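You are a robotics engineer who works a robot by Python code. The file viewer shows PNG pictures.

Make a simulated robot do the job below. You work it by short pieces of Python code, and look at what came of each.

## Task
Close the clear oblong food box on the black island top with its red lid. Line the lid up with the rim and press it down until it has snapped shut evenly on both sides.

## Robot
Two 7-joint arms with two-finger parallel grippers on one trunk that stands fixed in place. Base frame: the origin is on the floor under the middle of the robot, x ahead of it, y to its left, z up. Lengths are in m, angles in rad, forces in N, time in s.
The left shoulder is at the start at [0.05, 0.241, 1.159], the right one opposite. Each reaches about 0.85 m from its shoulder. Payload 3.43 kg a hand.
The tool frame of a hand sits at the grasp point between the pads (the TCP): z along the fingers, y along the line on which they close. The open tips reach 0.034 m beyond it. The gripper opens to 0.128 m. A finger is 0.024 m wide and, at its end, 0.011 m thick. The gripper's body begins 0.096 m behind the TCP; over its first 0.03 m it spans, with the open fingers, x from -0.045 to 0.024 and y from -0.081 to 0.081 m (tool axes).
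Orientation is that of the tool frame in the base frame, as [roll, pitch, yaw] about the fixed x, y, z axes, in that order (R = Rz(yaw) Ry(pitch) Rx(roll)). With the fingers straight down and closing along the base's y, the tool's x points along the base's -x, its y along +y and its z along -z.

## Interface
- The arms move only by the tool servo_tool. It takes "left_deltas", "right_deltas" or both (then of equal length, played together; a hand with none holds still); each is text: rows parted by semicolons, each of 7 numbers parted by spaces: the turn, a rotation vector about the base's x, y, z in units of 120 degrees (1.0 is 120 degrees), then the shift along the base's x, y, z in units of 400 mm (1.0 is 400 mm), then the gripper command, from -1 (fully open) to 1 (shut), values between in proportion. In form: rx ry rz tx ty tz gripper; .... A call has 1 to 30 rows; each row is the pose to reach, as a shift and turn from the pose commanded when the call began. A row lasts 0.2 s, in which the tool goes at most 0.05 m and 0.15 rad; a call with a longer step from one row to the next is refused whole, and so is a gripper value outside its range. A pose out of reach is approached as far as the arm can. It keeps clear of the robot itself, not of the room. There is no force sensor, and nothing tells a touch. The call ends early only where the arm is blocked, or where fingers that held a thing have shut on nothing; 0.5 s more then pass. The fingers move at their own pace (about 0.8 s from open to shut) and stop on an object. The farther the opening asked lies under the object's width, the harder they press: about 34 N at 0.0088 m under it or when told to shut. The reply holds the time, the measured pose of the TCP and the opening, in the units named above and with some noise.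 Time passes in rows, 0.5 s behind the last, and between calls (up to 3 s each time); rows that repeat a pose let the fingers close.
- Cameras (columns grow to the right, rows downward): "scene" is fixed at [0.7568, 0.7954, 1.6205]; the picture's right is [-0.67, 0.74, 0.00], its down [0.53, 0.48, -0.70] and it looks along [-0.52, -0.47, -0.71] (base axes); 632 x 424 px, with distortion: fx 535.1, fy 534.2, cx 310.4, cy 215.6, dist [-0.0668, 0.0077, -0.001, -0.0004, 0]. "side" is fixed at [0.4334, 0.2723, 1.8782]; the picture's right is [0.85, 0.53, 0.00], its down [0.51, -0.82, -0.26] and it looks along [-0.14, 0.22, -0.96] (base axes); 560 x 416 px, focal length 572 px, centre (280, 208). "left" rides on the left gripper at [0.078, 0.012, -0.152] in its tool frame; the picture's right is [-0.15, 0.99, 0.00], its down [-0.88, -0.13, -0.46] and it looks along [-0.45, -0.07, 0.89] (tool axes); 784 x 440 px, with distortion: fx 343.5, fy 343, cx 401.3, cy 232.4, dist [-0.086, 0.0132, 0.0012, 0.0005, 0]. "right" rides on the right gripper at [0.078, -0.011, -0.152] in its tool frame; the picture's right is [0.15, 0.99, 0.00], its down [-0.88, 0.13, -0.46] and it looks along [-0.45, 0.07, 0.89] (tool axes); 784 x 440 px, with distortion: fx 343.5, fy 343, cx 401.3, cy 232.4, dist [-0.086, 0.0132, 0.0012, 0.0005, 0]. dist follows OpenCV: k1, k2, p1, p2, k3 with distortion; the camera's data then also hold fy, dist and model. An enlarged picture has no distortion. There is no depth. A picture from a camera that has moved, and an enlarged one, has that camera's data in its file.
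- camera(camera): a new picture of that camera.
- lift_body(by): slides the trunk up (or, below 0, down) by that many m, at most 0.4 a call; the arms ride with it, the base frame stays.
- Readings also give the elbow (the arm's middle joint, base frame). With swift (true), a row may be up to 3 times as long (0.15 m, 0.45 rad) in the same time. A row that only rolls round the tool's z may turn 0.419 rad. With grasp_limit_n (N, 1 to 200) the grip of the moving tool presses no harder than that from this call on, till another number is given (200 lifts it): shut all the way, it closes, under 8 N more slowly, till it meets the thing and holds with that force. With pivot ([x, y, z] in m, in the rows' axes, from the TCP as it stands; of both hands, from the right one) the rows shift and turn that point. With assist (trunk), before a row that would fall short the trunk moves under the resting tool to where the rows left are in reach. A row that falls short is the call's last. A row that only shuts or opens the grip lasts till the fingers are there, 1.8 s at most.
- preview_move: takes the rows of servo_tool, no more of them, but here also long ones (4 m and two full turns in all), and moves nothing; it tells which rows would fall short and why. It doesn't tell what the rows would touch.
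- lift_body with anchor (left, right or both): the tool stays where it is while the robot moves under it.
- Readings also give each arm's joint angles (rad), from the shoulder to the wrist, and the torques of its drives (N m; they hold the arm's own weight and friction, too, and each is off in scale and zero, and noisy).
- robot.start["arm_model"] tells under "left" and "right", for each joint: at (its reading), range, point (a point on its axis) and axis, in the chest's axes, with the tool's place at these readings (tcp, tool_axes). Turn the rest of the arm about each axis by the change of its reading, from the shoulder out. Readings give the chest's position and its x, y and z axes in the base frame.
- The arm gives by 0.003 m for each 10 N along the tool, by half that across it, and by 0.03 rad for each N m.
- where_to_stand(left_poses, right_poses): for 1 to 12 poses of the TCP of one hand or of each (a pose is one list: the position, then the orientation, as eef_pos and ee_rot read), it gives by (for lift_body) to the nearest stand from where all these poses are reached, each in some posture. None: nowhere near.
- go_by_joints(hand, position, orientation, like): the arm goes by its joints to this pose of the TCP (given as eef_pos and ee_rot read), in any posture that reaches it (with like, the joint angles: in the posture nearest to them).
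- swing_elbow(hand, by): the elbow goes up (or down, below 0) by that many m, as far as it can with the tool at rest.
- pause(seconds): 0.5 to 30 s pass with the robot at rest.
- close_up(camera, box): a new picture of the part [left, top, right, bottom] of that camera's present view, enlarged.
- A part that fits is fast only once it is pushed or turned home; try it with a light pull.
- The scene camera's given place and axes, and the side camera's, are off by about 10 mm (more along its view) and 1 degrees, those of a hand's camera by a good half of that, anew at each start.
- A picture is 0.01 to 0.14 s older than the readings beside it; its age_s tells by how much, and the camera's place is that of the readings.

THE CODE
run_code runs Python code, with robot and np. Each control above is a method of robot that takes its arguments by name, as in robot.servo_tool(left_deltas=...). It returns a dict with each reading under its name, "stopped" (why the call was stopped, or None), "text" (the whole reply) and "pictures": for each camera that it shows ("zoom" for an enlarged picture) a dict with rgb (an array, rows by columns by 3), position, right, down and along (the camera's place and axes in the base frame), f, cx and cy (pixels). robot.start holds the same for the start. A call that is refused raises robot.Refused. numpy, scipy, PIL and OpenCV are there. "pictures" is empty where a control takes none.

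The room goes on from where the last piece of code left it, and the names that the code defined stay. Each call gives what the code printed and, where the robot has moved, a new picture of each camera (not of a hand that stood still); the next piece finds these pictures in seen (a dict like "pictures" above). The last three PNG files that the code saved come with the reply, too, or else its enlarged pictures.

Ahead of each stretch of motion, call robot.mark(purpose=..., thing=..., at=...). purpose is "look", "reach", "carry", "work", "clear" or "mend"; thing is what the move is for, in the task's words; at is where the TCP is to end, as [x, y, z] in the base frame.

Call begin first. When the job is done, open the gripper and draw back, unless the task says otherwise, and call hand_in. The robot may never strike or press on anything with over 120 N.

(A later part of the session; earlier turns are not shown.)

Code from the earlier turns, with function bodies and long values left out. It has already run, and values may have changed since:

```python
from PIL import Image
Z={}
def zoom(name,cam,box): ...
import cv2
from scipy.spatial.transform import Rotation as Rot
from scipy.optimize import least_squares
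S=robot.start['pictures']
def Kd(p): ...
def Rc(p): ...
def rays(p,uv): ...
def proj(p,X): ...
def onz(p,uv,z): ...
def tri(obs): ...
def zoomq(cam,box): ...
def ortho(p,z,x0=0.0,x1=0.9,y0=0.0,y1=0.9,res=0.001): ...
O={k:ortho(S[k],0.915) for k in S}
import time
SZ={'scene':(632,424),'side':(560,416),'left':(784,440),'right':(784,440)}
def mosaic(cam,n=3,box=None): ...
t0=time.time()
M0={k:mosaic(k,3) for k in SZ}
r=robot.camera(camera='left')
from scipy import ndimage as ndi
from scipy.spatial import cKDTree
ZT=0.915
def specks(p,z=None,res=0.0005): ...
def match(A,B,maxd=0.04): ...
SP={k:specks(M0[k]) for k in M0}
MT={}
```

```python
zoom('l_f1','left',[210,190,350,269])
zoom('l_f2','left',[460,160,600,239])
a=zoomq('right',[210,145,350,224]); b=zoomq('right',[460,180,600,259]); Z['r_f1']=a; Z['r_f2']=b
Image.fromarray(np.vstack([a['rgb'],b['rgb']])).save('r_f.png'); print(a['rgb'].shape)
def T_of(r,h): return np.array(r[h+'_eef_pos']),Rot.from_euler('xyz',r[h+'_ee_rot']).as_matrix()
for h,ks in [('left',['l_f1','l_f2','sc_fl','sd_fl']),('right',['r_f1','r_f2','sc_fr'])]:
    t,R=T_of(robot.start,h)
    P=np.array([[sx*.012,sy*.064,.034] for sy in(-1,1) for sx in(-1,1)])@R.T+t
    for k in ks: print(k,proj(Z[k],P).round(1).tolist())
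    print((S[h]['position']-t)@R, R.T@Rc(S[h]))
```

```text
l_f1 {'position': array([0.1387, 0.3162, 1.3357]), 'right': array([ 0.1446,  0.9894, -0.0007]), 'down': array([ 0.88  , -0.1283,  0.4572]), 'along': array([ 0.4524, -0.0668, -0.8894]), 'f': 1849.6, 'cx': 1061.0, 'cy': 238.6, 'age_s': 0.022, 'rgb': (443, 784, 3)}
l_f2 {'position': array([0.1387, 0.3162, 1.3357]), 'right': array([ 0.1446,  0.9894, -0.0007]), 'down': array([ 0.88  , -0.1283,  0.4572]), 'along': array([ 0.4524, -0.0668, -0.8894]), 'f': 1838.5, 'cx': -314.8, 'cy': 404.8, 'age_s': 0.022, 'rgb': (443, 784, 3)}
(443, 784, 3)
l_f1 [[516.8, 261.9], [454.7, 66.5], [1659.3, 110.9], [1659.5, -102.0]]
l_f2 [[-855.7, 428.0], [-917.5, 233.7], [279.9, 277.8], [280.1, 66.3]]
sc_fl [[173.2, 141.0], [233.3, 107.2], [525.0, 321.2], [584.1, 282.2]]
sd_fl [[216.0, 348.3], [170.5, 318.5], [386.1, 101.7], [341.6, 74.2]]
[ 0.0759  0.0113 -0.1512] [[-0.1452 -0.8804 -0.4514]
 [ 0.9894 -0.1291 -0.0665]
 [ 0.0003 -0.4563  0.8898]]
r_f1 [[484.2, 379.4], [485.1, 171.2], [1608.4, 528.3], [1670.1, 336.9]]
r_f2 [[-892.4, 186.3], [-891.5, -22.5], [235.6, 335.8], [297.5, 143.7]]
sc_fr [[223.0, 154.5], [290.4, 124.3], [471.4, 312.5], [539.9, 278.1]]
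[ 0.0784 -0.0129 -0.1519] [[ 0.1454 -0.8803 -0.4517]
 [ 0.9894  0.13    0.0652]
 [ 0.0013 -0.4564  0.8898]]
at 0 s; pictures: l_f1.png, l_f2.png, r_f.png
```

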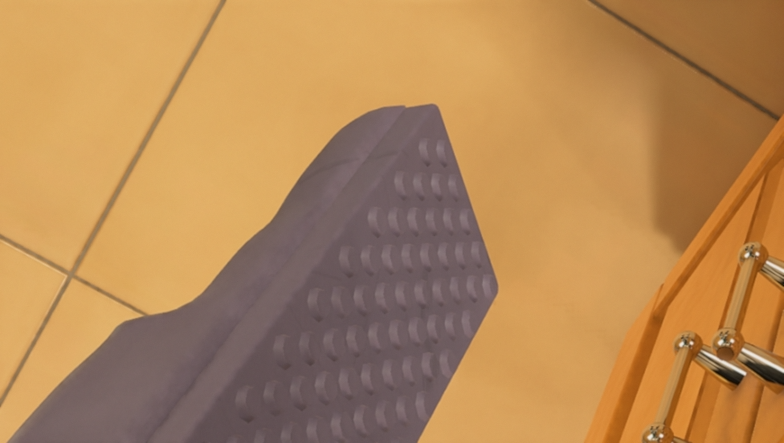

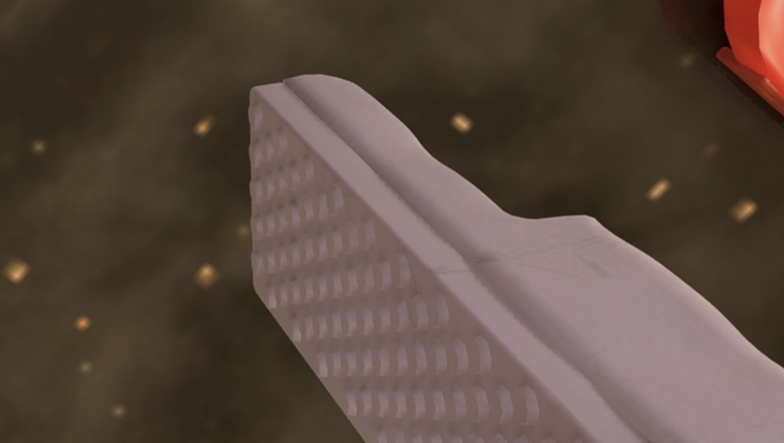

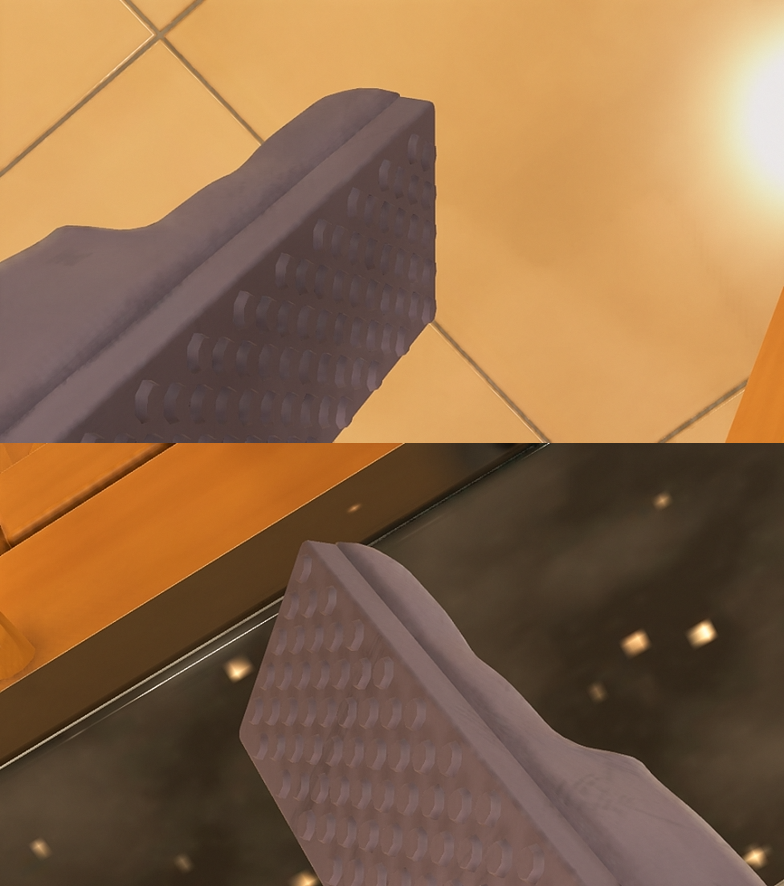

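```python
def withpose(p,t,R):
    q=dict(p); q['position']=np.array(t); q['right'],q['down'],q['along']=R.T; return q
def half(p):
    q=dict(p); q['cx']-=.5; q['cy']-=.5; return q
HE0={'left':(np.array([.078,.012,-.152]),T_of(robot.start,'left')[1].T@Rc(S['left'])),
     'right':(np.array([.078,-.011,-.152]),T_of(robot.start,'right')[1].T@Rc(S['right']))}
# hand poses: name -> (hand,t,R)
HP={'L0':('left',)+T_of(robot.start,'left'),'R0':('right',)+T_of(robot.start,'right')}
# speck views: (posekey, pic, uv, side idx)
SV=[('scene',M0['scene'],SP['scene'][0][MT['scene'][0]],MT['scene'][1]),
    ('L0',M0['left'],SP['left'][0][MT['left'][0]],MT['left'][1]),
    ('R0',M0['right'],SP['right'][0][MT['right'][0]],MT['right'][1])]
c=lambda sx,sy,o=.128:np.array([sx*.012,sy*o/2,.034])
FO=[('L0','l_f1','L0',c(-1,-1),(498,293)),('L0','l_f1','L0',c(1,-1),(437,103)),('L0','l_f2','L0',c(-1,1),(253,290)),('L0','l_f2','L0',c(1,1),(250,86)),
('R0','r_f1','R0',c(-1,-1),(436,319)),('R0','r_f1','R0',c(1,-1),(435,101)),('R0','r_f2','R0',c(-1,1),(239,292)),('R0','r_f2','R0',c(1,1),(304,97)),
('scene','sc_fl','L0',c(-1,-1),(105.5,152.5)),('scene','sc_fl','L0',c(1,-1),(163.5,120)),('scene','sc_fl','L0',c(-1,1),(455,345)),
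('scene','sc_fr','R0',c(-1,-1),(164.5,153)),('scene','sc_fr','R0',c(1,-1),(230,124)),('scene','sc_fr','R0',c(-1,1),(415,320)),
('side','sd_fl','L0',c(-1,1),(362,107)),('side','sd_fl','L0',c(-1,-1),(185,358))]
def BA(verbose=True):
    keys=['scene','side','he_left','he_right']+list(HP)
    def unpack(x):
        D={k:x[6*i:6*i+6] for i,k in enumerate(keys)}; C={};H={};E={}
        for k in ['scene','side']: C[k]=(S[k]['position']+D[k][:3],Rot.from_rotvec(D[k][3:]).as_matrix()@Rc(S[k]))
        for h in HE0: E[h]=(HE0[h][0]+D['he_'+h][:3],Rot.from_rotvec(D['he_'+h][3:]).as_matrix()@HE0[h][1])
        for k,(h,t,R) in HP.items():
            t=t+D[k][:3];R=Rot.from_rotvec(D[k][3:]).as_matrix()@R;H[k]=(t,R);C[k]=(t+R@E[h][0],R@E[h][1])
        return D,C,H,E,0.915+x[-3],x[-2:]
    def res(x,parts=False):
        D,C,H,E,z,df=unpack(x); r=[];pr=[];fr=[]
        ref=onz(withpose(M0['side'],*C['side']),SP['side'][0],z)
        for k,p,uv,j in SV: r.append(((onz(withpose(p,*C[k]),uv,z)-ref[j])[:,:2]).ravel()/0.00015)
        for k in keys:
            s=(.01,.017) if k in('scene','side') else (.005,.01) if k[:3]=='he_' else (.0007,.0015)
            pr+=list(D[k][:3]/s[0])+list(D[k][3:]/s[1])
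        pr+=list(df/0.0007)
        for ck,pk,hk,P,uv in FO:
            t,R=H[hk]; X=t+R@(P+[0,np.sign(P[1])*df[0],df[1]]); q=withpose(half(Z[pk]),*C[ck])
            fr+=list((proj(q,X)[0]-uv)/q['f']*np.linalg.norm(X-q['position'])/(0.0008 if ck=='side' else 0.0005))
        if parts: return r,pr,fr
        return np.r_[np.concatenate(r),pr,fr]
    s=least_squares(res,np.zeros(6*len(keys)+3),x_scale=0.001,loss='soft_l1',f_scale=2.5)
    D,C,H,E,z,df=unpack(s.x); r,pr,fr=res(s.x,True)
    cov=np.linalg.inv(s.jac.T@s.jac)
    if verbose:
        print('z',z,'+-',cov[-3,-3]**.5,df); print('speck rms mm',[round(np.std(a)*.15,3) for a in r]); print('finger',np.round(fr,1))
        for k in D: print(k,D[k])
    return C,H,E,z
C,H,E,ZT=BA()
```

```text
z 0.9150351032918296 +- 0.0011121099819448393 [ 0.001 -0.   ]
speck rms mm [np.float64(0.045), np.float64(0.065), np.float64(0.066)]
finger [ 0.7 -0.9  0.1 -0.8  0.4  0.   0.2 -0.3  0.1 -0.2  0.2 -0.2  0.2  0.4  0.5 -0.6 -1.   0.5  0.3 -0.1 -0.8 -2.1 -0.9  0.8  0.6  0.2 -1.2 -0.7  0.9
 -0.2  0.   1.3]
scene [-0.0055  0.0083  0.0128  0.014   0.0044 -0.0035]
side [ 0.001   0.0074 -0.0101  0.0046 -0.005   0.0058]
he_left [ 0.0011 -0.0001 -0.0026 -0.0147  0.0018  0.0093]
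he_right [-0.0054  0.001   0.0039  0.0017 -0.0086 -0.0086]
L0 [ 0.0003  0.      0.0001 -0.0005  0.     -0.0001]
R0 [-0.0003 -0.0001 -0.0001 -0.0007 -0.      0.0003]
at 0 s; pictures: none, as the robot has not moved
```

```python
def cal(name,key): return withpose(half(Z[name]),*C[key])
def orthol(p,cen,yaw,z,hx=0.11,hy=0.075,res=0.00025):
    xs=np.arange(-hx,hx,res); ys=np.arange(hy,-hy,-res); X,Y=np.meshgrid(xs,ys)
    cs,sn=np.cos(yaw),np.sin(yaw)
    P=np.c_[cen[0]+cs*X.ravel()-sn*Y.ravel(),cen[1]+sn*X.ravel()+cs*Y.ravel(),np.full(X.size,z)]
    Xc=(P-p['position'])@Rc(p); u=Xc[:,0]/Xc[:,2]*p['f']+p['cx']; v=Xc[:,1]/Xc[:,2]*p['f']+p['cy']
    return cv2.remap(p['rgb'],u.reshape(X.shape).astype('f4'),v.reshape(X.shape).astype('f4'),cv2.INTER_CUBIC)
lc=tri([(cal('sc_lid','scene'),(315,200)),(cal('sd_lid','side'),(279,203)),(cal('l_lid','L0'),(395,225))]); print(lc)
bc=tri([(cal('sc_box','scene'),(317,185)),(cal('sd_box','side'),(275,208))]); print(bc)
Z['l_box']=zoomq('left',[410,275,550,354])
yb=np.radians(55); yl=np.radians(-46)
ims=[orthol(cal(n,k),bc[0],yb,bc[0][2]) for n,k in [('sc_box','scene'),('sd_box','side'),('r_box','R0'),('l_box','L0')]]
Image.fromarray(np.vstack([np.hstack(ims[:2]),np.hstack(ims[2:])])).save('ob.png')
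ims=[orthol(cal(n,k),lc[0],yl,lc[0][2]) for n,k in [('sc_lid','scene'),('sd_lid','side'),('l_lid','L0')]]
ims.append(np.stack([i[...,0] for i in ims],2))
Image.fromarray(np.vstack([np.hstack(ims[:2]),np.hstack(ims[2:])])).save('ol.png')
```

```text
(array([0.25  , 0.6259, 0.9371]), [0.0024, 0.0054, 0.0071])
(array([0.5341, 0.3869, 0.9705]), [0.0011, 0.0011])
at 0 s; pictures: ob.png, ol.png
```

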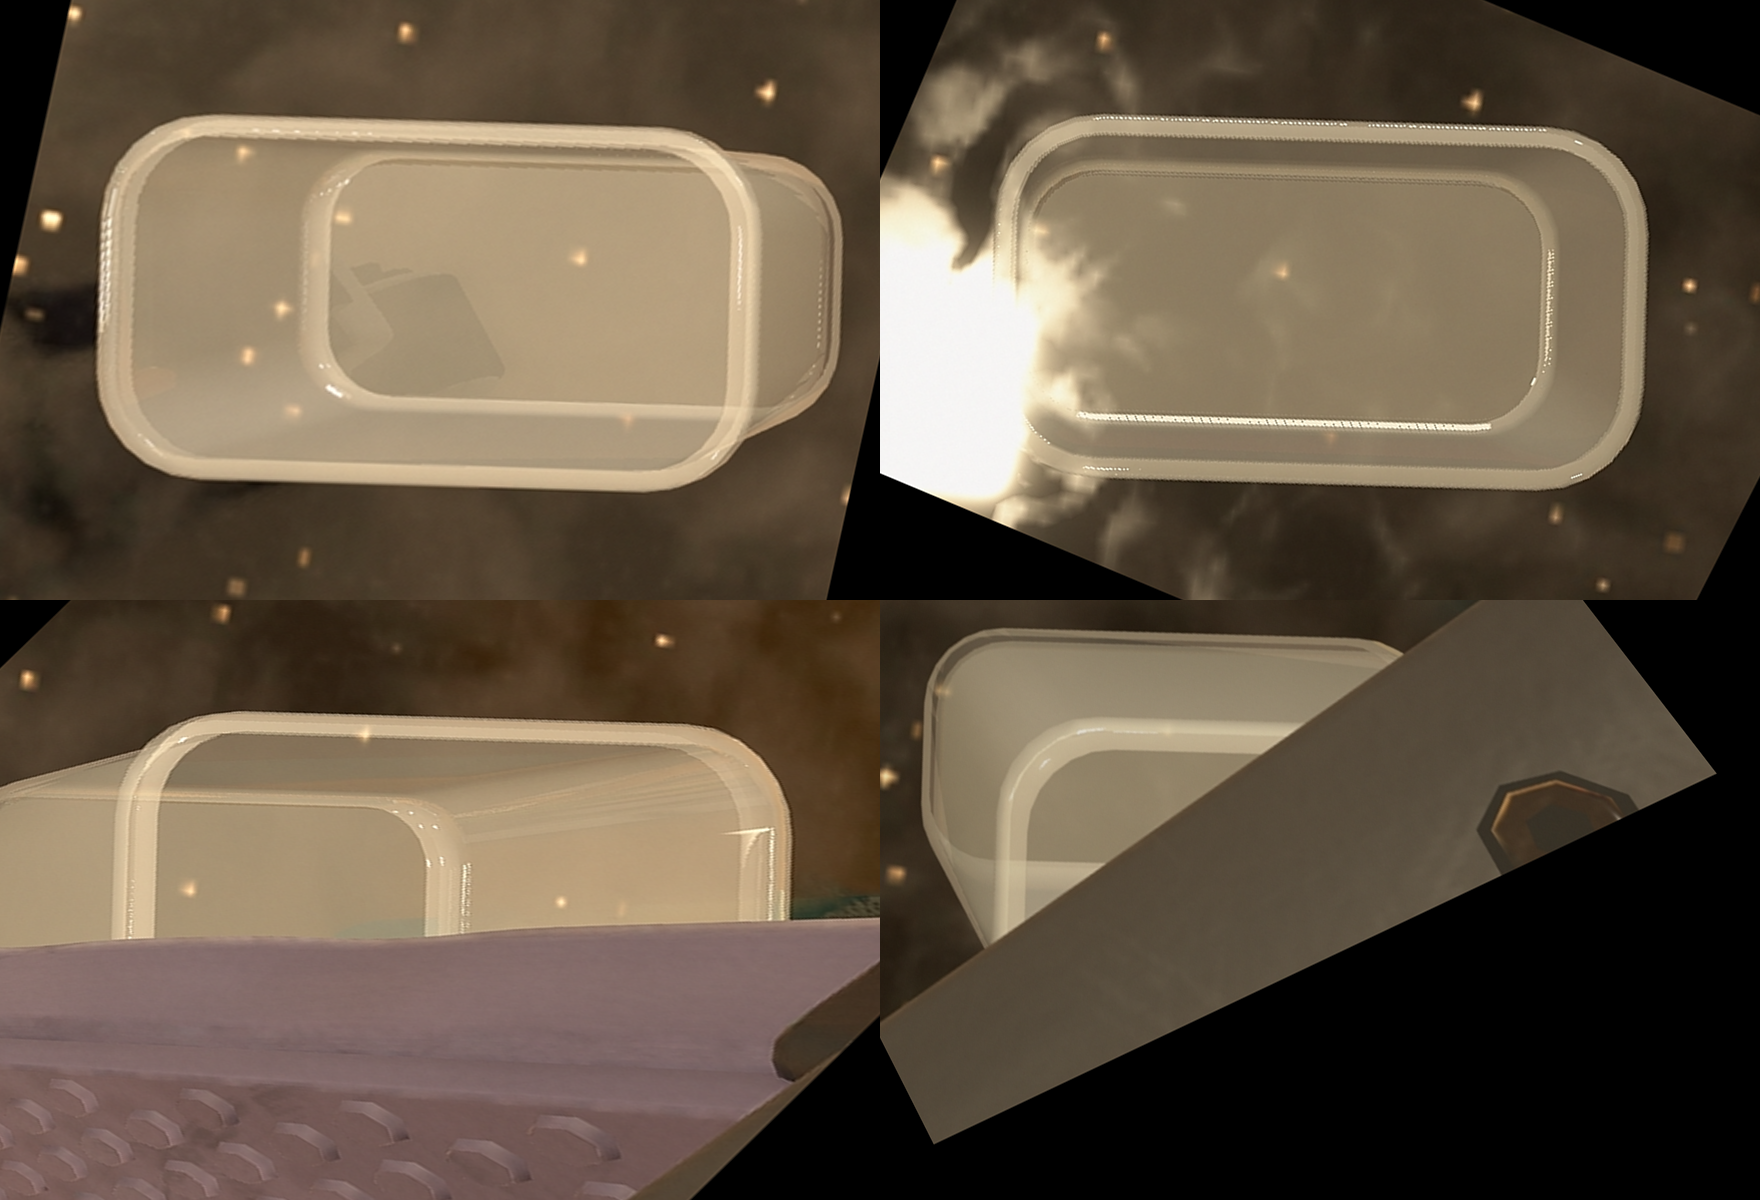

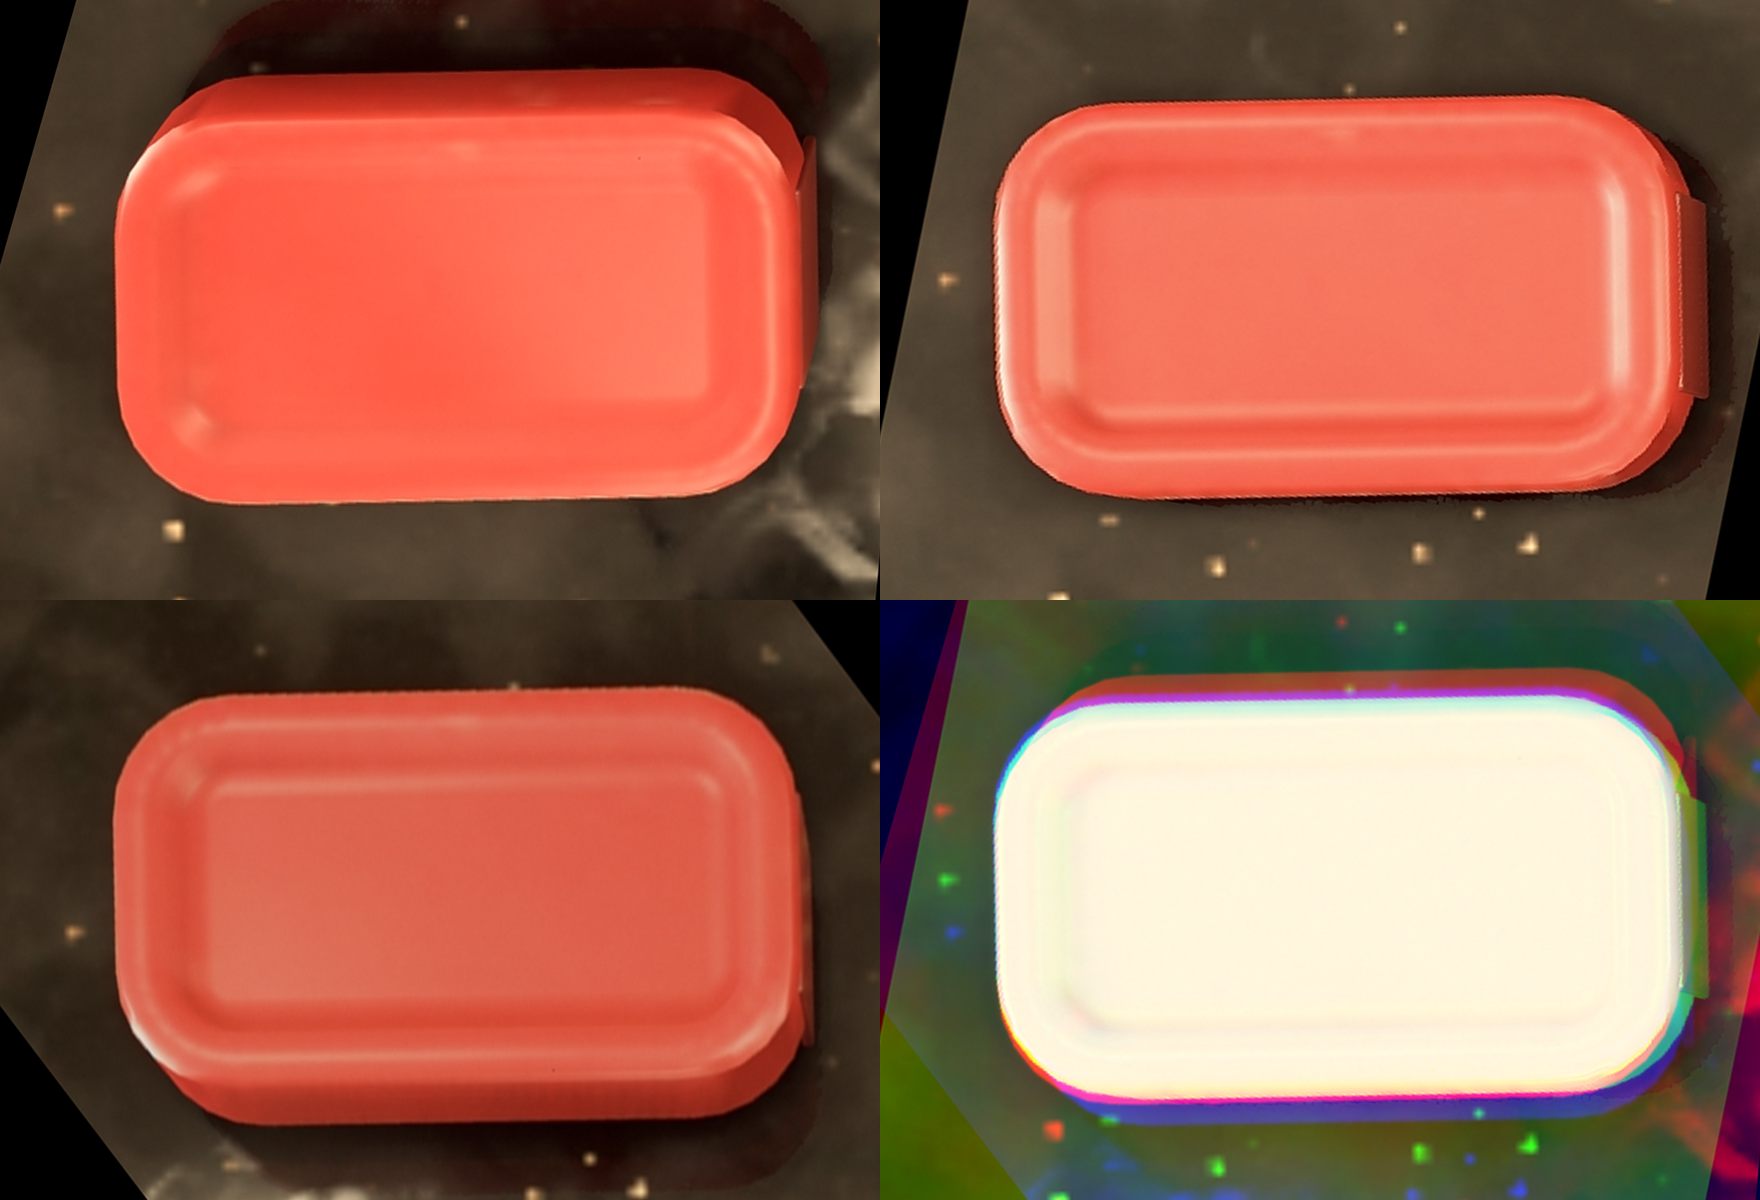

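```python
def rr(L,W,r,n=12):
    P=[]
    for i,(sx,sy) in enumerate([(1,1),(-1,1),(-1,-1),(1,-1)]):
        a=np.linspace(0,np.pi/2,n)+i*np.pi/2
        P.append(np.c_[sx*(L/2-r)+r*np.cos(a),sy*(W/2-r)+r*np.sin(a)])
    return np.vstack(P)
def Rz(a): return Rot.from_euler('z',a).as_matrix()
def prism(t,R,L,W,r,z0,z1):
    o=rr(L,W,r); return np.vstack([np.c_[o,np.full(len(o),z0)],np.c_[o,np.full(len(o),z1)]])@R.T+t
from scipy.spatial import ConvexHull
def pp(p,X):
    Xc=(np.atleast_2d(X)-p['position'])@Rc(p); return Xc[:,:2]/Xc[:,2:]*p['f']+[p['cx'],p['cy']]
def sd(p,X,pts):
    eq=ConvexHull(pp(p,X)).equations
    return (pts@eq[:,:2].T+eq[:,2]).max(1)*np.linalg.norm(X.mean(0)-p['position'])/p['f']
def edgepts(p,X,img,rng=8,step=6,minc=8):
    uv=pp(p,X); h=ConvexHull(uv); V=uv[h.vertices]; V=np.r_[V,V[:1]]
    s=np.r_[0,np.cumsum(np.linalg.norm(np.diff(V,axis=0),axis=1))]; out=[]
    img=cv2.GaussianBlur(img.astype('f4'),(0,0),0.8)
    for a in np.arange(0,s[-1],step):
        i=np.searchsorted(s,a,'right')-1; d=(V[i+1]-V[i])/(s[i+1]-s[i]); q=V[i]+d*(a-s[i]); n=np.array([d[1],-d[0]])
        ts=np.arange(-rng,rng,.25); Q=q+ts[:,None]*n
        if Q.min()<1 or Q[:,0].max()>img.shape[1]-2 or Q[:,1].max()>img.shape[0]-2: continue
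        v=ndi.map_coordinates(img,[Q[:,1],Q[:,0]],order=1); g=-ndi.gaussian_filter1d(v,2,order=1)*4
        j=np.argmax(g)
        if g[j]>minc and 2<j<len(ts)-3: out.append(Q[j])
    return np.array(out)
def draw(p,X,pts=None,col=(0,255,0)):
    im=p['rgb'].copy(); n=len(X)//2
    for part in (X[:n],X[n:]): cv2.polylines(im,[(pp(p,part)*16).astype('i4')],True,col,1,cv2.LINE_AA,4)
    if pts is not None:
        for q in pts: cv2.circle(im,tuple(q.round().astype(int)),1,(0,0,255),-1)
    return im
def sheet(ims,name):
    h=max(i.shape[0] for i in ims); Image.fromarray(np.hstack([np.pad(i,((0,h-i.shape[0]),(0,0),(0,0))) for i in ims])).save(name)
def fit_lid(V,x):
    mk=lambda x:prism([x[0],x[1],0],Rz(x[2]),*x[3:8])
    for rng in (10,5):
        P=[edgepts(p,mk(x),p['rgb'][...,0],rng) for p in V]
        s=least_squares(lambda x:np.concatenate([sd(p,mk(x),q) for p,q in zip(V,P)])*1e3,x,loss='cauchy',f_scale=.2,x_scale=1e-3); x=s.x
    print('lid',x,np.degrees(x[2]),np.median(abs(s.fun)))
    sheet([draw(p,mk(x),q) for p,q in zip(V,P)],'fl.png'); return x
LID=fit_lid([cal(n,k) for n,k in [('sc_lid','scene'),('sd_lid','side'),('l_lid','L0')]],np.array([.253,.623,np.radians(-45),.171,.099,.03,.917,.934]))
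def fit_box(V,x):
    mk=lambda x:prism([x[0],x[1],0],Rz(x[2]),*x[3:8])
    for rng in (6,4):
        P=[edgepts(p,mk(x),p['rgb'][...,1],rng*p.get('rs',1),minc=4) for p in V]
        s=least_squares(lambda x:np.concatenate([sd(p,mk(x),q) for p,q in zip(V,P)])*1e3,x,loss='cauchy',f_scale=.2,x_scale=1e-3); x=s.x
    print('box',x,np.degrees(x[2]),np.median(abs(s.fun)))
    sheet([draw(p,mk(x),q) for p,q in zip(V,P)],'fb.png'); return x
BOX=fit_box([cal(n,k) for n,k in [('sc_box','scene'),('sd_box','side'),('r_box','R0')]],np.array([.5343,.3867,np.radians(53.5),.1615,.091,.026,.971,.975]))
```

```text
lid [ 0.2542  0.6229 -0.7852  0.1699  0.0978  0.03    0.9249  0.9399] -44.990286018602404 0.06300733688708818
box [0.5339 0.386  0.9307 0.1619 0.0903 0.0259 0.9705 0.9749] 53.3248704593919 0.09922205289836962
at 0 s; pictures: fl.png, fb.png
```

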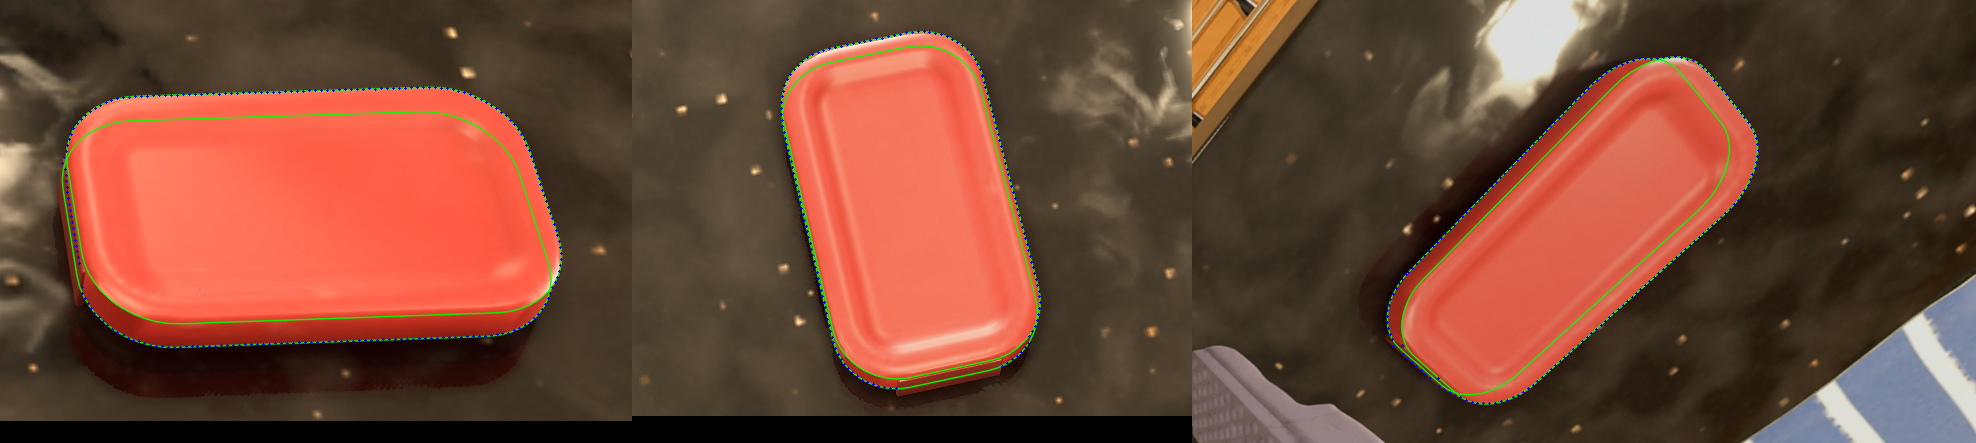

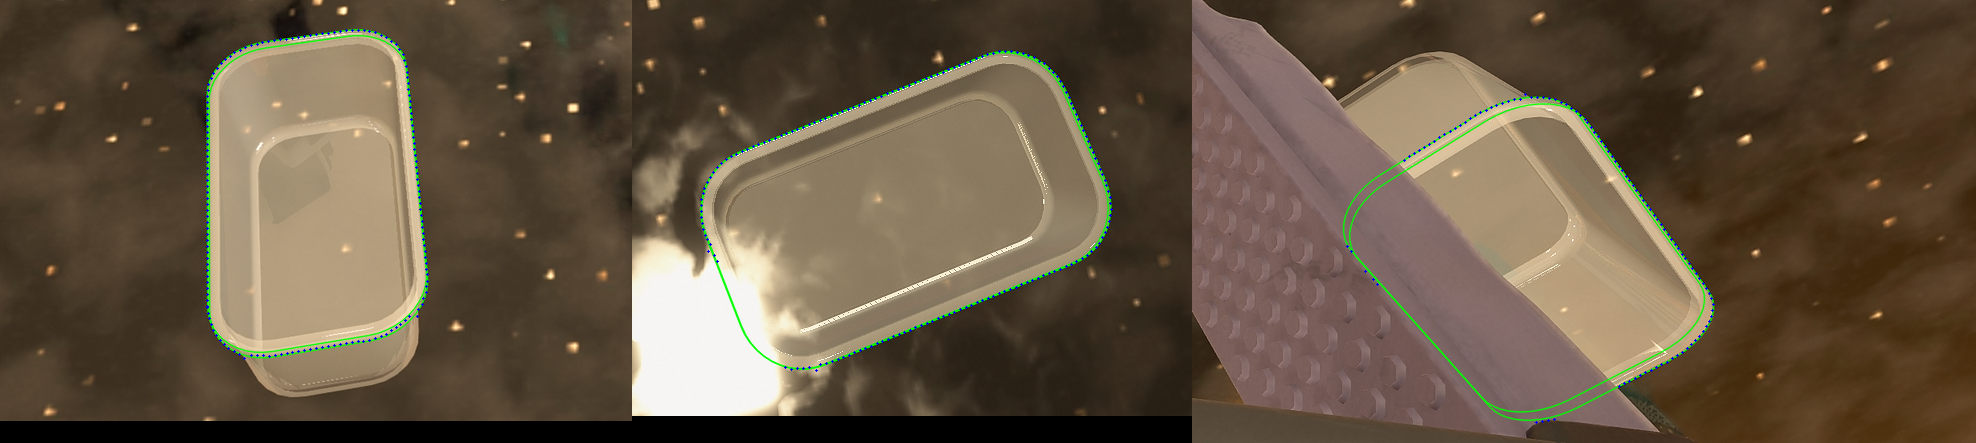

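```python
def gam(im,g=0.45): return (255*(im/255.)**g).astype('u1')
a=zoomq('scene',[365,285,450,342]); b=zoomq('scene',[425,290,505,350]); c1=zoomq('left',[570,140,680,205]); d=zoomq('side',[262,155,342,205])
sheet([gam(a['rgb']),gam(b['rgb'])],'a.png'); sheet([gam(c1['rgb']),gam(d['rgb'])],'b.png')
p=cal('sc_lid','scene'); X=prism([LID[0],LID[1],0],Rz(LID[2]),*LID[3:8]); X[:,2]=2*ZT-X[:,2]
q=dict(p); q['rgb']=gam(p['rgb']); Image.fromarray(draw(q,X)).resize((1264,842)).save('c.png')
```

```text
at 0 s; pictures: a.png, b.png, c.png
```

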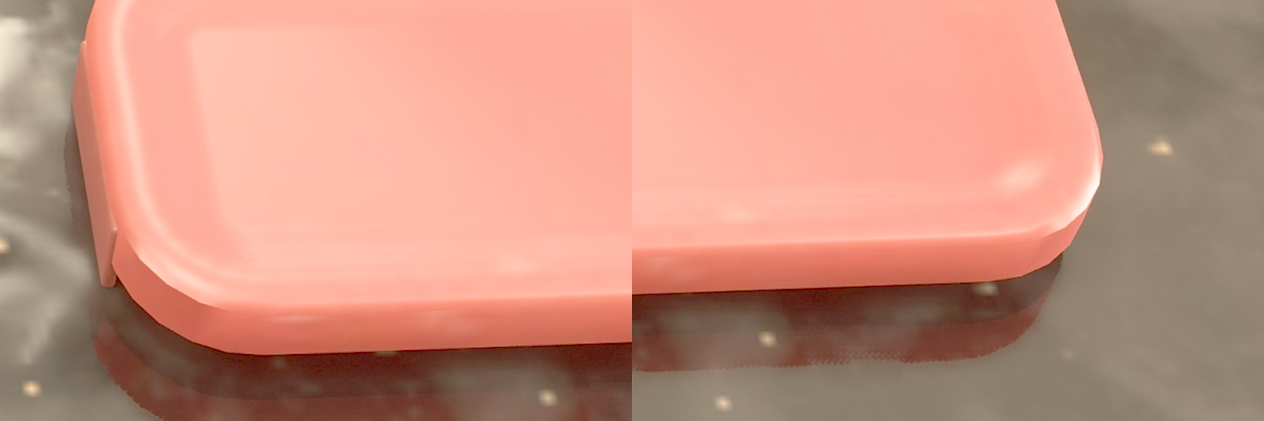

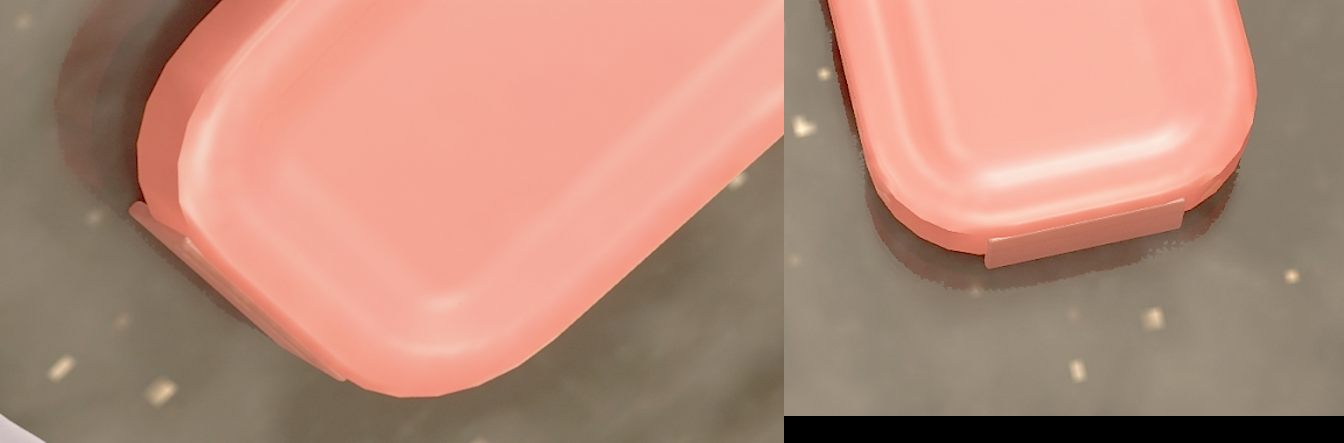

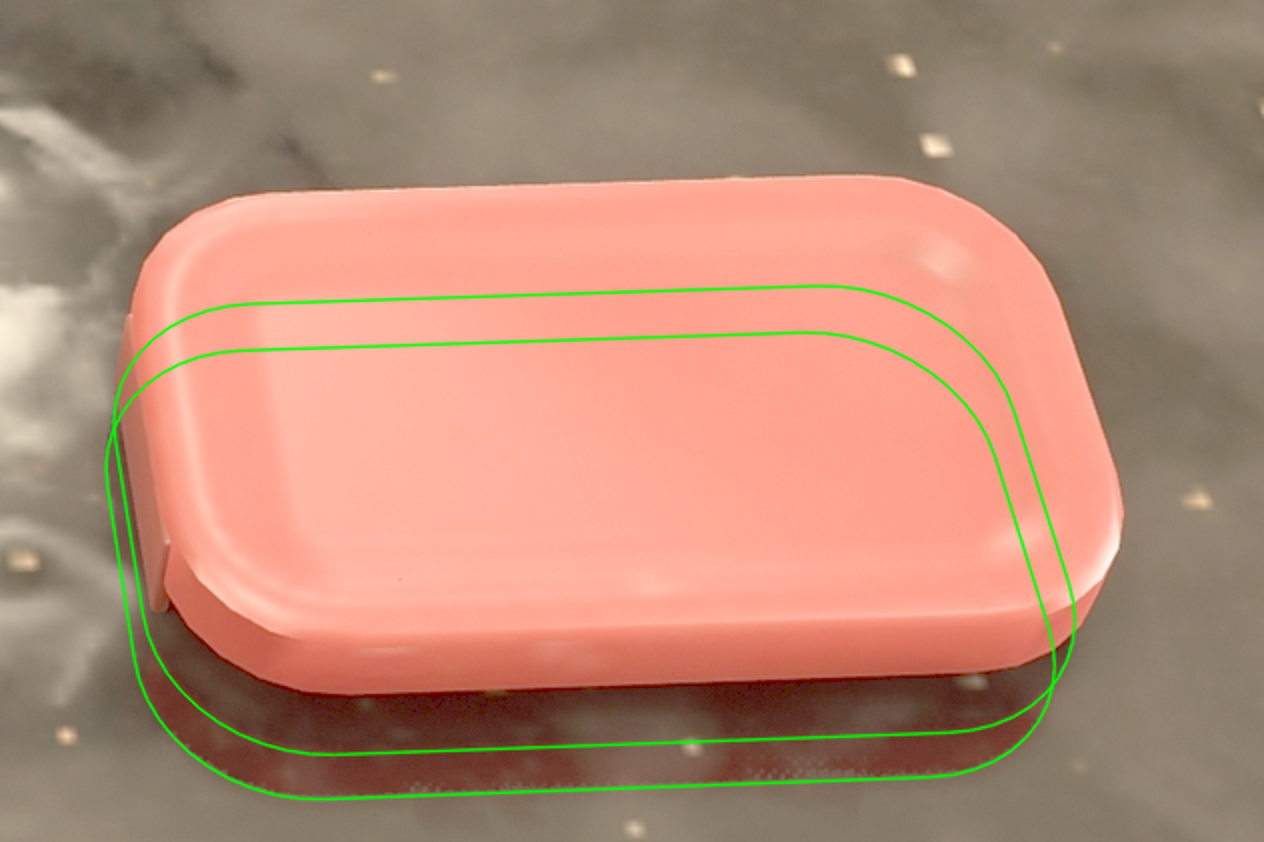

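```python
def Rdown(yaw): return Rot.from_euler('xyz',[np.pi,0,yaw]).as_matrix()
CMD={'t':np.array([0.2151,0.3046,1.1843]),'R':Rdown(np.pi)}
def rows(poses):
    out=[]
    for t,R,g in poses:
        rv=Rot.from_matrix(R@CMD['R'].T).as_rotvec()/np.radians(120); d=(np.array(t)-CMD['t'])/0.4
        out.append(' '.join('%.6f'%v for v in [*rv,*d,g]))
    return '; '.join(out)
for y1,y2 in [(135,233.3),(315,233.3),(315,413.3)]:
    ym=(180+y1)/2; yn=(y1+y2)/2
    P=[([.235,.47,1.13],ym),([.254,.623,1.04],y1),([.254,.623,.956],y1),([.254,.623,1.03],y1),([.39,.5,1.06],yn),([.534,.386,1.05],y2),([.534,.386,.99],y2)]
    r=robot.preview_move(left_deltas=rows([(t,Rdown(np.radians(y)),-1) for t,y in P]))
    print(y1,y2,r['text'],'\n')
```

```text
135 233.3 left hand would fall short: row 1, 2, 3, 4, 5 (row 1: joint 6, 7 at its end (1 is at the shoulder); short by 0.036 m and 0.087 rad; another posture of the arm reaches the last pose; with assist the robot looks for a place from which the rows are in reach) 

315 233.3 every row is in reach 

315 413.3 left hand would fall short: row 5 (row 5: joint 7 at its end (1 is at the shoulder); short by 0.109 m and 3.211 rad; another posture of the arm reaches the last pose; with assist the robot looks for a place from which the rows are in reach)
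at 0 s; pictures: scene, side
```

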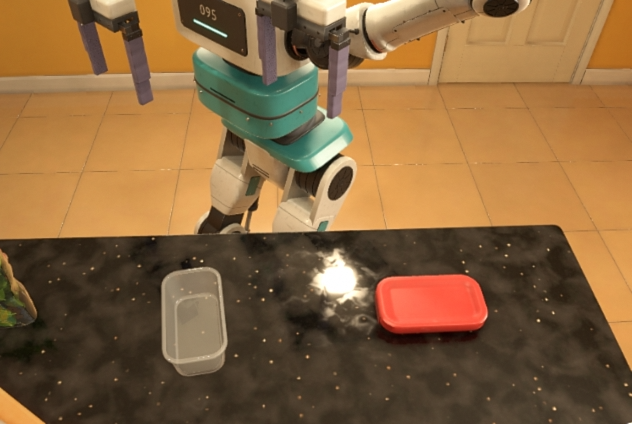

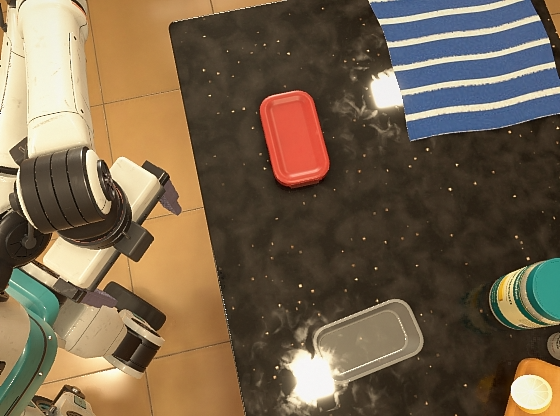

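```python
def ease(n,ramp=3):
    v=np.minimum(1,np.minimum((np.arange(n)+.7)/ramp,(n-np.arange(n)-.4)/ramp)); return np.cumsum(v)/v.sum()
def bez(P,s):
    P=[np.array(p,float) for p in P]; u=np.linspace(0,1,400)[:,None]
    Q=[p[None] for p in P]
    while len(Q)>1: Q=[(1-u)*a+u*b for a,b in zip(Q,Q[1:])]
    Q=Q[0]; l=np.r_[0,np.cumsum(np.linalg.norm(np.diff(Q,axis=0),axis=1))]
    return np.stack([np.interp(s*l[-1],l,Q[:,i]) for i in range(3)],1)
LOG=[]
def go(poses,**kw):
    r=robot.servo_tool(left_deltas=rows(poses),**kw)
    CMD['t']=np.array(poses[-1][0],float); CMD['R']=poses[-1][1]; LOG.append((dict(CMD),r))
    print('cmd',CMD['t'],Rot.from_matrix(CMD['R']).as_euler('xyz'),'stopped',r['stopped'])
    for k in r:
        if k.startswith('left') or k in('time_s','chest position'): print(k,r[k])
    return r
s=ease(19)
tgt=[LID[0],LID[1],1.02]
path=bez([CMD['t'],[.25,.58,1.17],[LID[0],LID[1],1.11],tgt],s)
yl=LID[2]+2*np.pi
poses=[(p,Rdown(np.pi+(yl-np.pi)*a),-1) for p,a in zip(path,s)]
print(np.diff(np.r_[0,s]).max()*(yl-np.pi))
pv=robot.preview_move(left_deltas=rows(poses))['text']; print(pv)
if 'every row' in pv:
    robot.mark(purpose='reach',thing='red lid',at=[float(LID[0]),float(LID[1]),0.956])
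    r1=go(poses)
```

```text
0.14456221050007448
every row is in reach
cmd [0.2542 0.6229 1.02  ] [ 3.1416  0.     -0.7852] stopped None
time_s 4.2
left_eef_pos [0.2544, 0.624, 1.0211]
left_ee_rot [3.14, -0.002, -0.784]
left_opening 0.1282
left_joint angles [0.438, 2.21, -0.784, 1.642, -0.997, 1.319, -1.171]
left_joint torques [3.66, 11.85, 3.68, -2.49, -0.1, -0.11, -0.06]
left_elbow [-0.0128, 0.4961, 1.3213]
left joints allow a turn about the tool's z of [1.92, -4.538]
chest position [-0.0001, 0.0001, 1.1585]
at 4 s; pictures: scene, left, side
```

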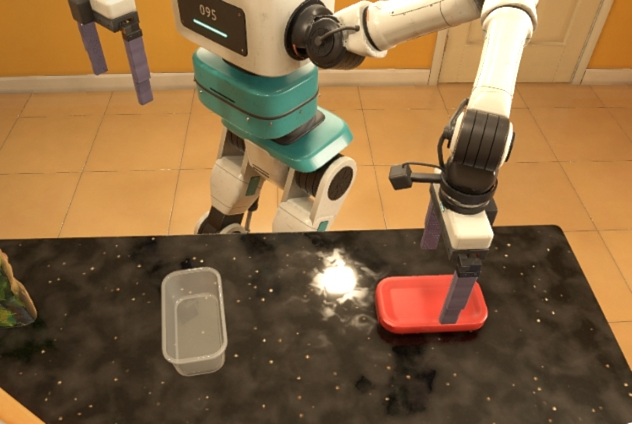

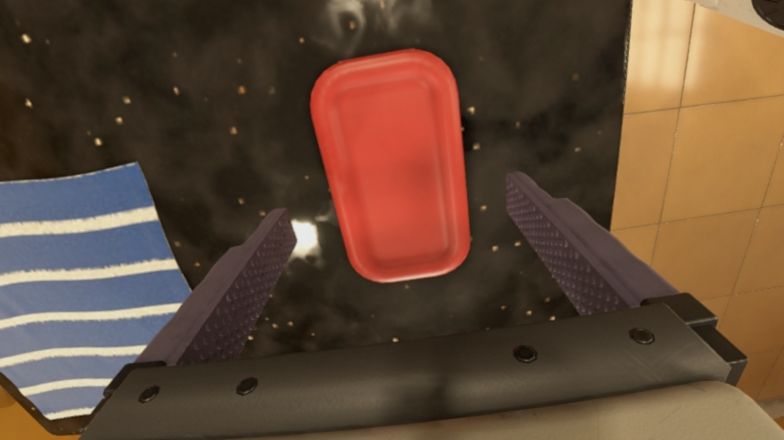

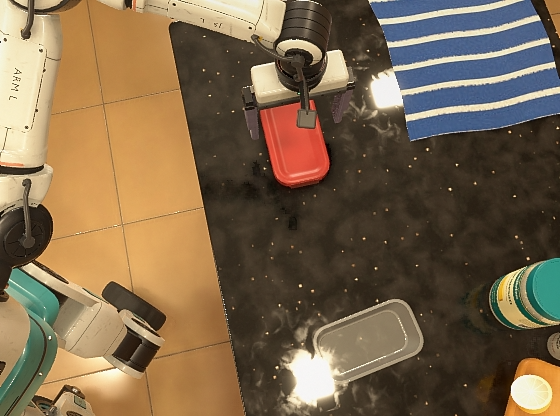

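```python
def addview(key,r,box=[0,0,784,350],n=2):
    m=mosaic('left',n,box); t,R=T_of(r,'left')
    HP[key]=('left',t,R)
    q=withpose(m,t+R@E['left'][0],R@E['left'][1])
    uv,xy=specks(q); ref=onz(withpose(M0['side'],*C['side']),SP['side'][0],ZT)[:,:2]
    i,j,d=match(xy,ref,0.012); print(key,len(xy),len(i),d.mean())
    SV.append((key,m,uv[i],j)); return m
M1=addview('L1',r1)
C,H,E,ZT=BA()
zoom('sc_f1','scene',[380,240,510,330])
t,R=H['L1']; print(proj(cal('sc_f1','scene'),np.array([c(sx,sy,.130) for sy in(-1,1) for sx in(-1,1)])@R.T+t))
LID=fit_lid([cal(n,k) for n,k in [('sc_lid','scene'),('sd_lid','side'),('l_lid','L0')]]+[withpose(M1,*C['L1'])],LID)
BOX=fit_box([cal(n,k) for n,k in [('sc_box','scene'),('sd_box','side'),('r_box','R0')]],BOX)
print('lid in tool',R.T@(np.array([LID[0],LID[1],LID[7]])-t),t,Rot.from_matrix(R).as_euler('xyz'))
```

```text
L1 37 28 6.122514760038086e-05
z 0.9147031544868924 +- 0.0008878144181447195 [ 0.001 -0.   ]
speck rms mm [np.float64(0.045), np.float64(0.065), np.float64(0.066), np.float64(0.054)]
finger [ 0.7 -0.7  0.1 -0.6  0.3 -0.2  0.1 -0.5  0.1 -0.2  0.2 -0.2  0.2  0.4  0.6 -0.6 -1.1  0.5  0.2 -0.1 -0.7 -2.1 -0.8  0.7  0.7  0.1 -1.1 -0.8  0.8
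 -0.2  0.1  1.4]
scene [-0.0051  0.0089  0.013   0.014   0.0043 -0.0034]
side [ 0.001   0.0075 -0.0096  0.0046 -0.0052  0.0058]
he_left [ 0.0013 -0.0001 -0.0027 -0.0156  0.0012  0.0106]
he_right [-0.0053  0.0009  0.0038  0.0017 -0.0087 -0.0086]
L0 [ 0.0003  0.0002 -0.0001 -0.0013  0.0006  0.0012]
R0 [-0.0001 -0.0002 -0.0002 -0.0007 -0.      0.0003]
L1 [-0.0002 -0.      0.0003 -0.0002  0.0011 -0.0017]
sc_f1 {'position': array([0.7568, 0.7954, 1.6205]), 'right': array([-0.6747,  0.7381,  0.    ]), 'down': array([ 0.5262,  0.481 , -0.7013]), 'along': array([-0.5176, -0.4732, -0.7129]), 'f': 2458.3, 'cx': -308.9, 'cy': -112.8, 'age_s': 0.054, 'rgb': (421, 632, 3)}
[[359.5917 362.1803]
 [283.0728 364.7141]
 [270.8224  42.3503]
 [202.3028  44.2198]]
lid [ 0.2543  0.6233 -0.785   0.1702  0.098   0.0303  0.9246  0.9396] -44.978339976345055 0.08559374991605793
box [0.5342 0.3862 0.9306 0.162  0.0904 0.0259 0.9702 0.9746] 53.321438583332686 0.10607234788452331
lid in tool [0.0004 0.0002 0.0818] [0.2542 0.624  1.0214] [ 3.1391 -0.0014 -0.7857]
at 4 s; pictures: sc_f1.png, fb.png
```

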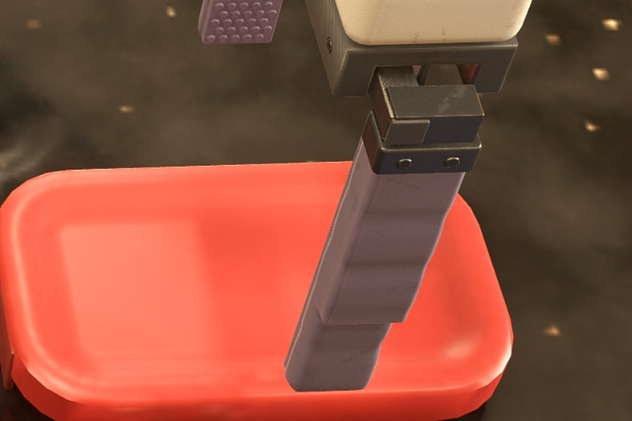

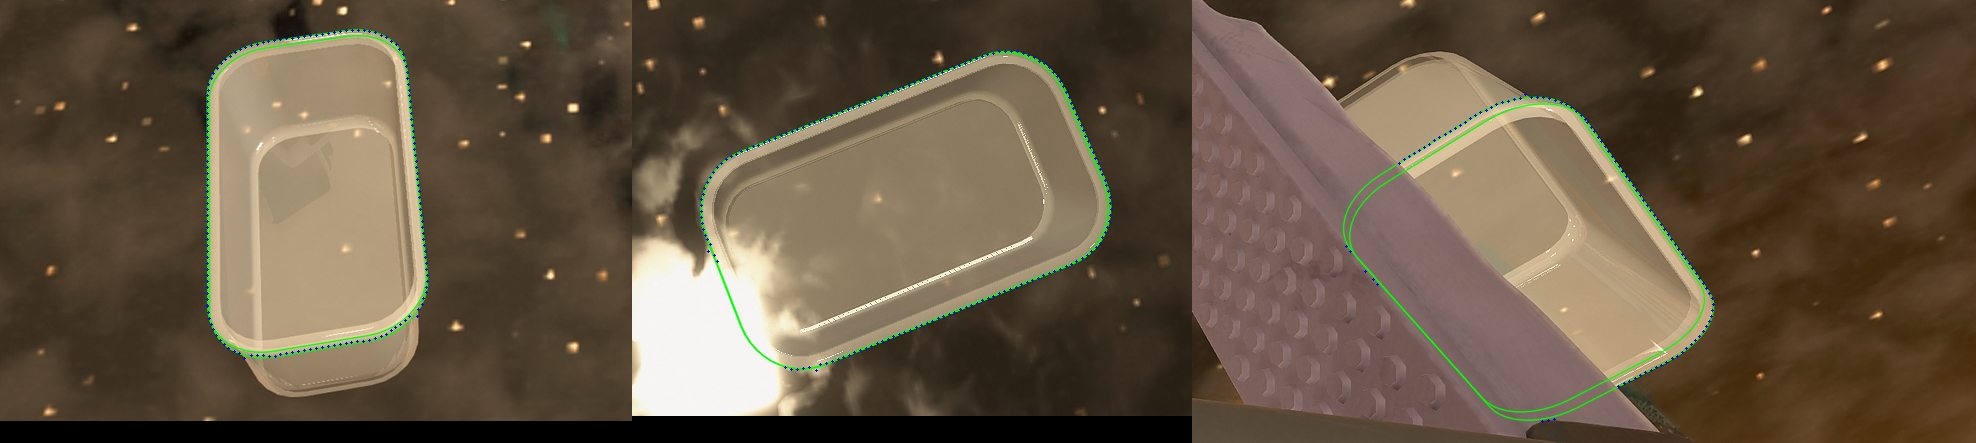

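```python
tg=np.array([.2544,.6227,.954]); Rg=Rdown(LID[2])
s=ease(5,2); t0_=CMD['t'].copy()
poses=[(t0_+(tg-t0_)*a,Rg,-1) for a in s]+[(tg,Rg,1)]
robot.mark(purpose='reach',thing='red lid',at=tg.tolist())
r2=go(poses)
```

```text
cmd [0.2544 0.6227 0.954 ] [ 3.1416  0.     -0.785 ] stopped None
time_s 6.7
left_eef_pos [0.2555, 0.6217, 0.9547]
left_ee_rot [-3.14, -0.001, -0.784]
left_opening 0.0969
left_joint angles [0.429, 2.135, -0.902, 1.698, -1.07, 1.154, -1.127]
left_joint torques [3.09, 11.77, 3.99, -2.33, -0.01, -0.06, -0.03]
left_elbow [-0.0019, 0.5103, 1.298]
left joints allow a turn about the tool's z of [1.92, -4.712]
chest position [-0.0001, 0.0002, 1.1585]
at 7 s; pictures: scene, left, side
```

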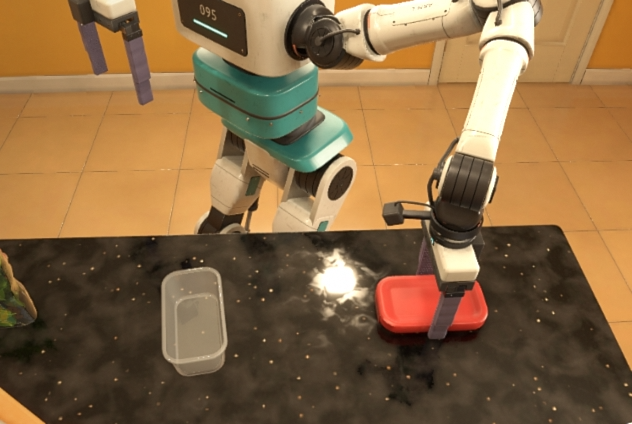

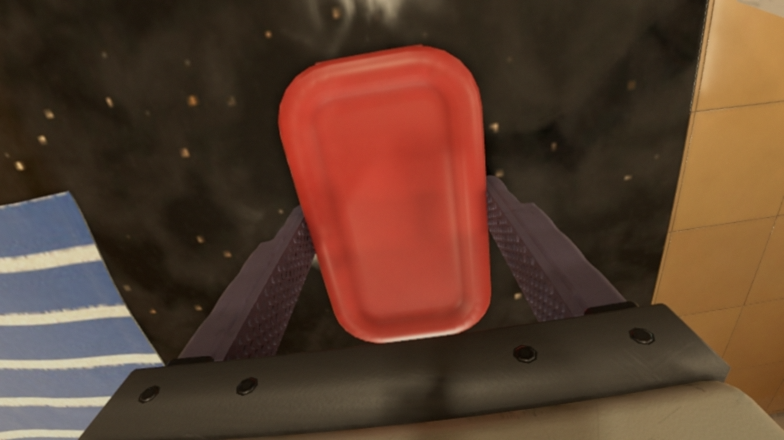

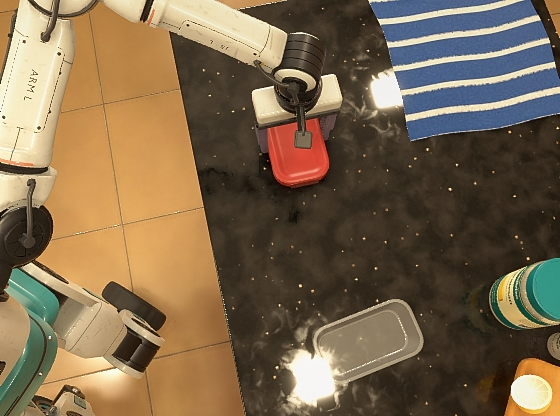

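```python
th=np.array([BOX[0],BOX[1],1.026]); yb=BOX[2]+np.pi; yl=LID[2]+2*np.pi
s=ease(17,3)
path=bez([CMD['t'],CMD['t']+[0,0,.14],th+[-.04,.03,.085],th],s)
a=np.r_[0,ease(14,2.5),1,1]
poses=[(p,Rdown(yl+(yb-yl)*b),1) for p,b in zip(path,a)]
print(path, np.diff(a).max()*(yl-yb))
pv=robot.preview_move(left_deltas=rows(poses))['text']; print(pv)
if 'every row' in pv:
    robot.mark(purpose='carry',thing='red lid',at=th.tolist())
    r3=go(poses)
```

```text
[[0.2546 0.6225 0.9612]
 [0.257  0.6205 0.9782]
 [0.2659 0.6128 1.0031]
 [0.2816 0.5993 1.0256]
 [0.3008 0.5828 1.0429]
 [0.3219 0.5648 1.0558]
 [0.3441 0.5458 1.0653]
 [0.3668 0.5263 1.0719]
 [0.39   0.5066 1.0759]
 [0.4133 0.4868 1.0776]
 [0.4367 0.467  1.0769]
 [0.46   0.4473 1.0736]
 [0.4829 0.428  1.0673]
 [0.5051 0.4096 1.0568]
 [0.5226 0.3953 1.0428]
 [0.5315 0.3883 1.0311]
 [0.5342 0.3862 1.026 ]] 0.12043394119443314
every row is in reach
cmd [0.5342 0.3862 1.026 ] [ 3.1416  0.     -2.211 ] stopped None
time_s 10.5
left_eef_pos [0.5352, 0.3846, 1.0262]
left_ee_rot [-3.14, -0.003, -2.207]
left_opening 0.0969
left_joint angles [-0.824, 2.454, 0.557, 1.265, -0.881, 1.349, -2.002]
left_joint torques [15.93, 4.08, 3.32, -2.93, -0.08, -0.1, 0.03]
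left_elbow [0.2422, 0.4318, 1.3127]
left joints allow a turn about the tool's z of [1.047, -5.061]
chest position [-0.0004, 0.0003, 1.1612]
at 10 s; pictures: scene, left, side
```

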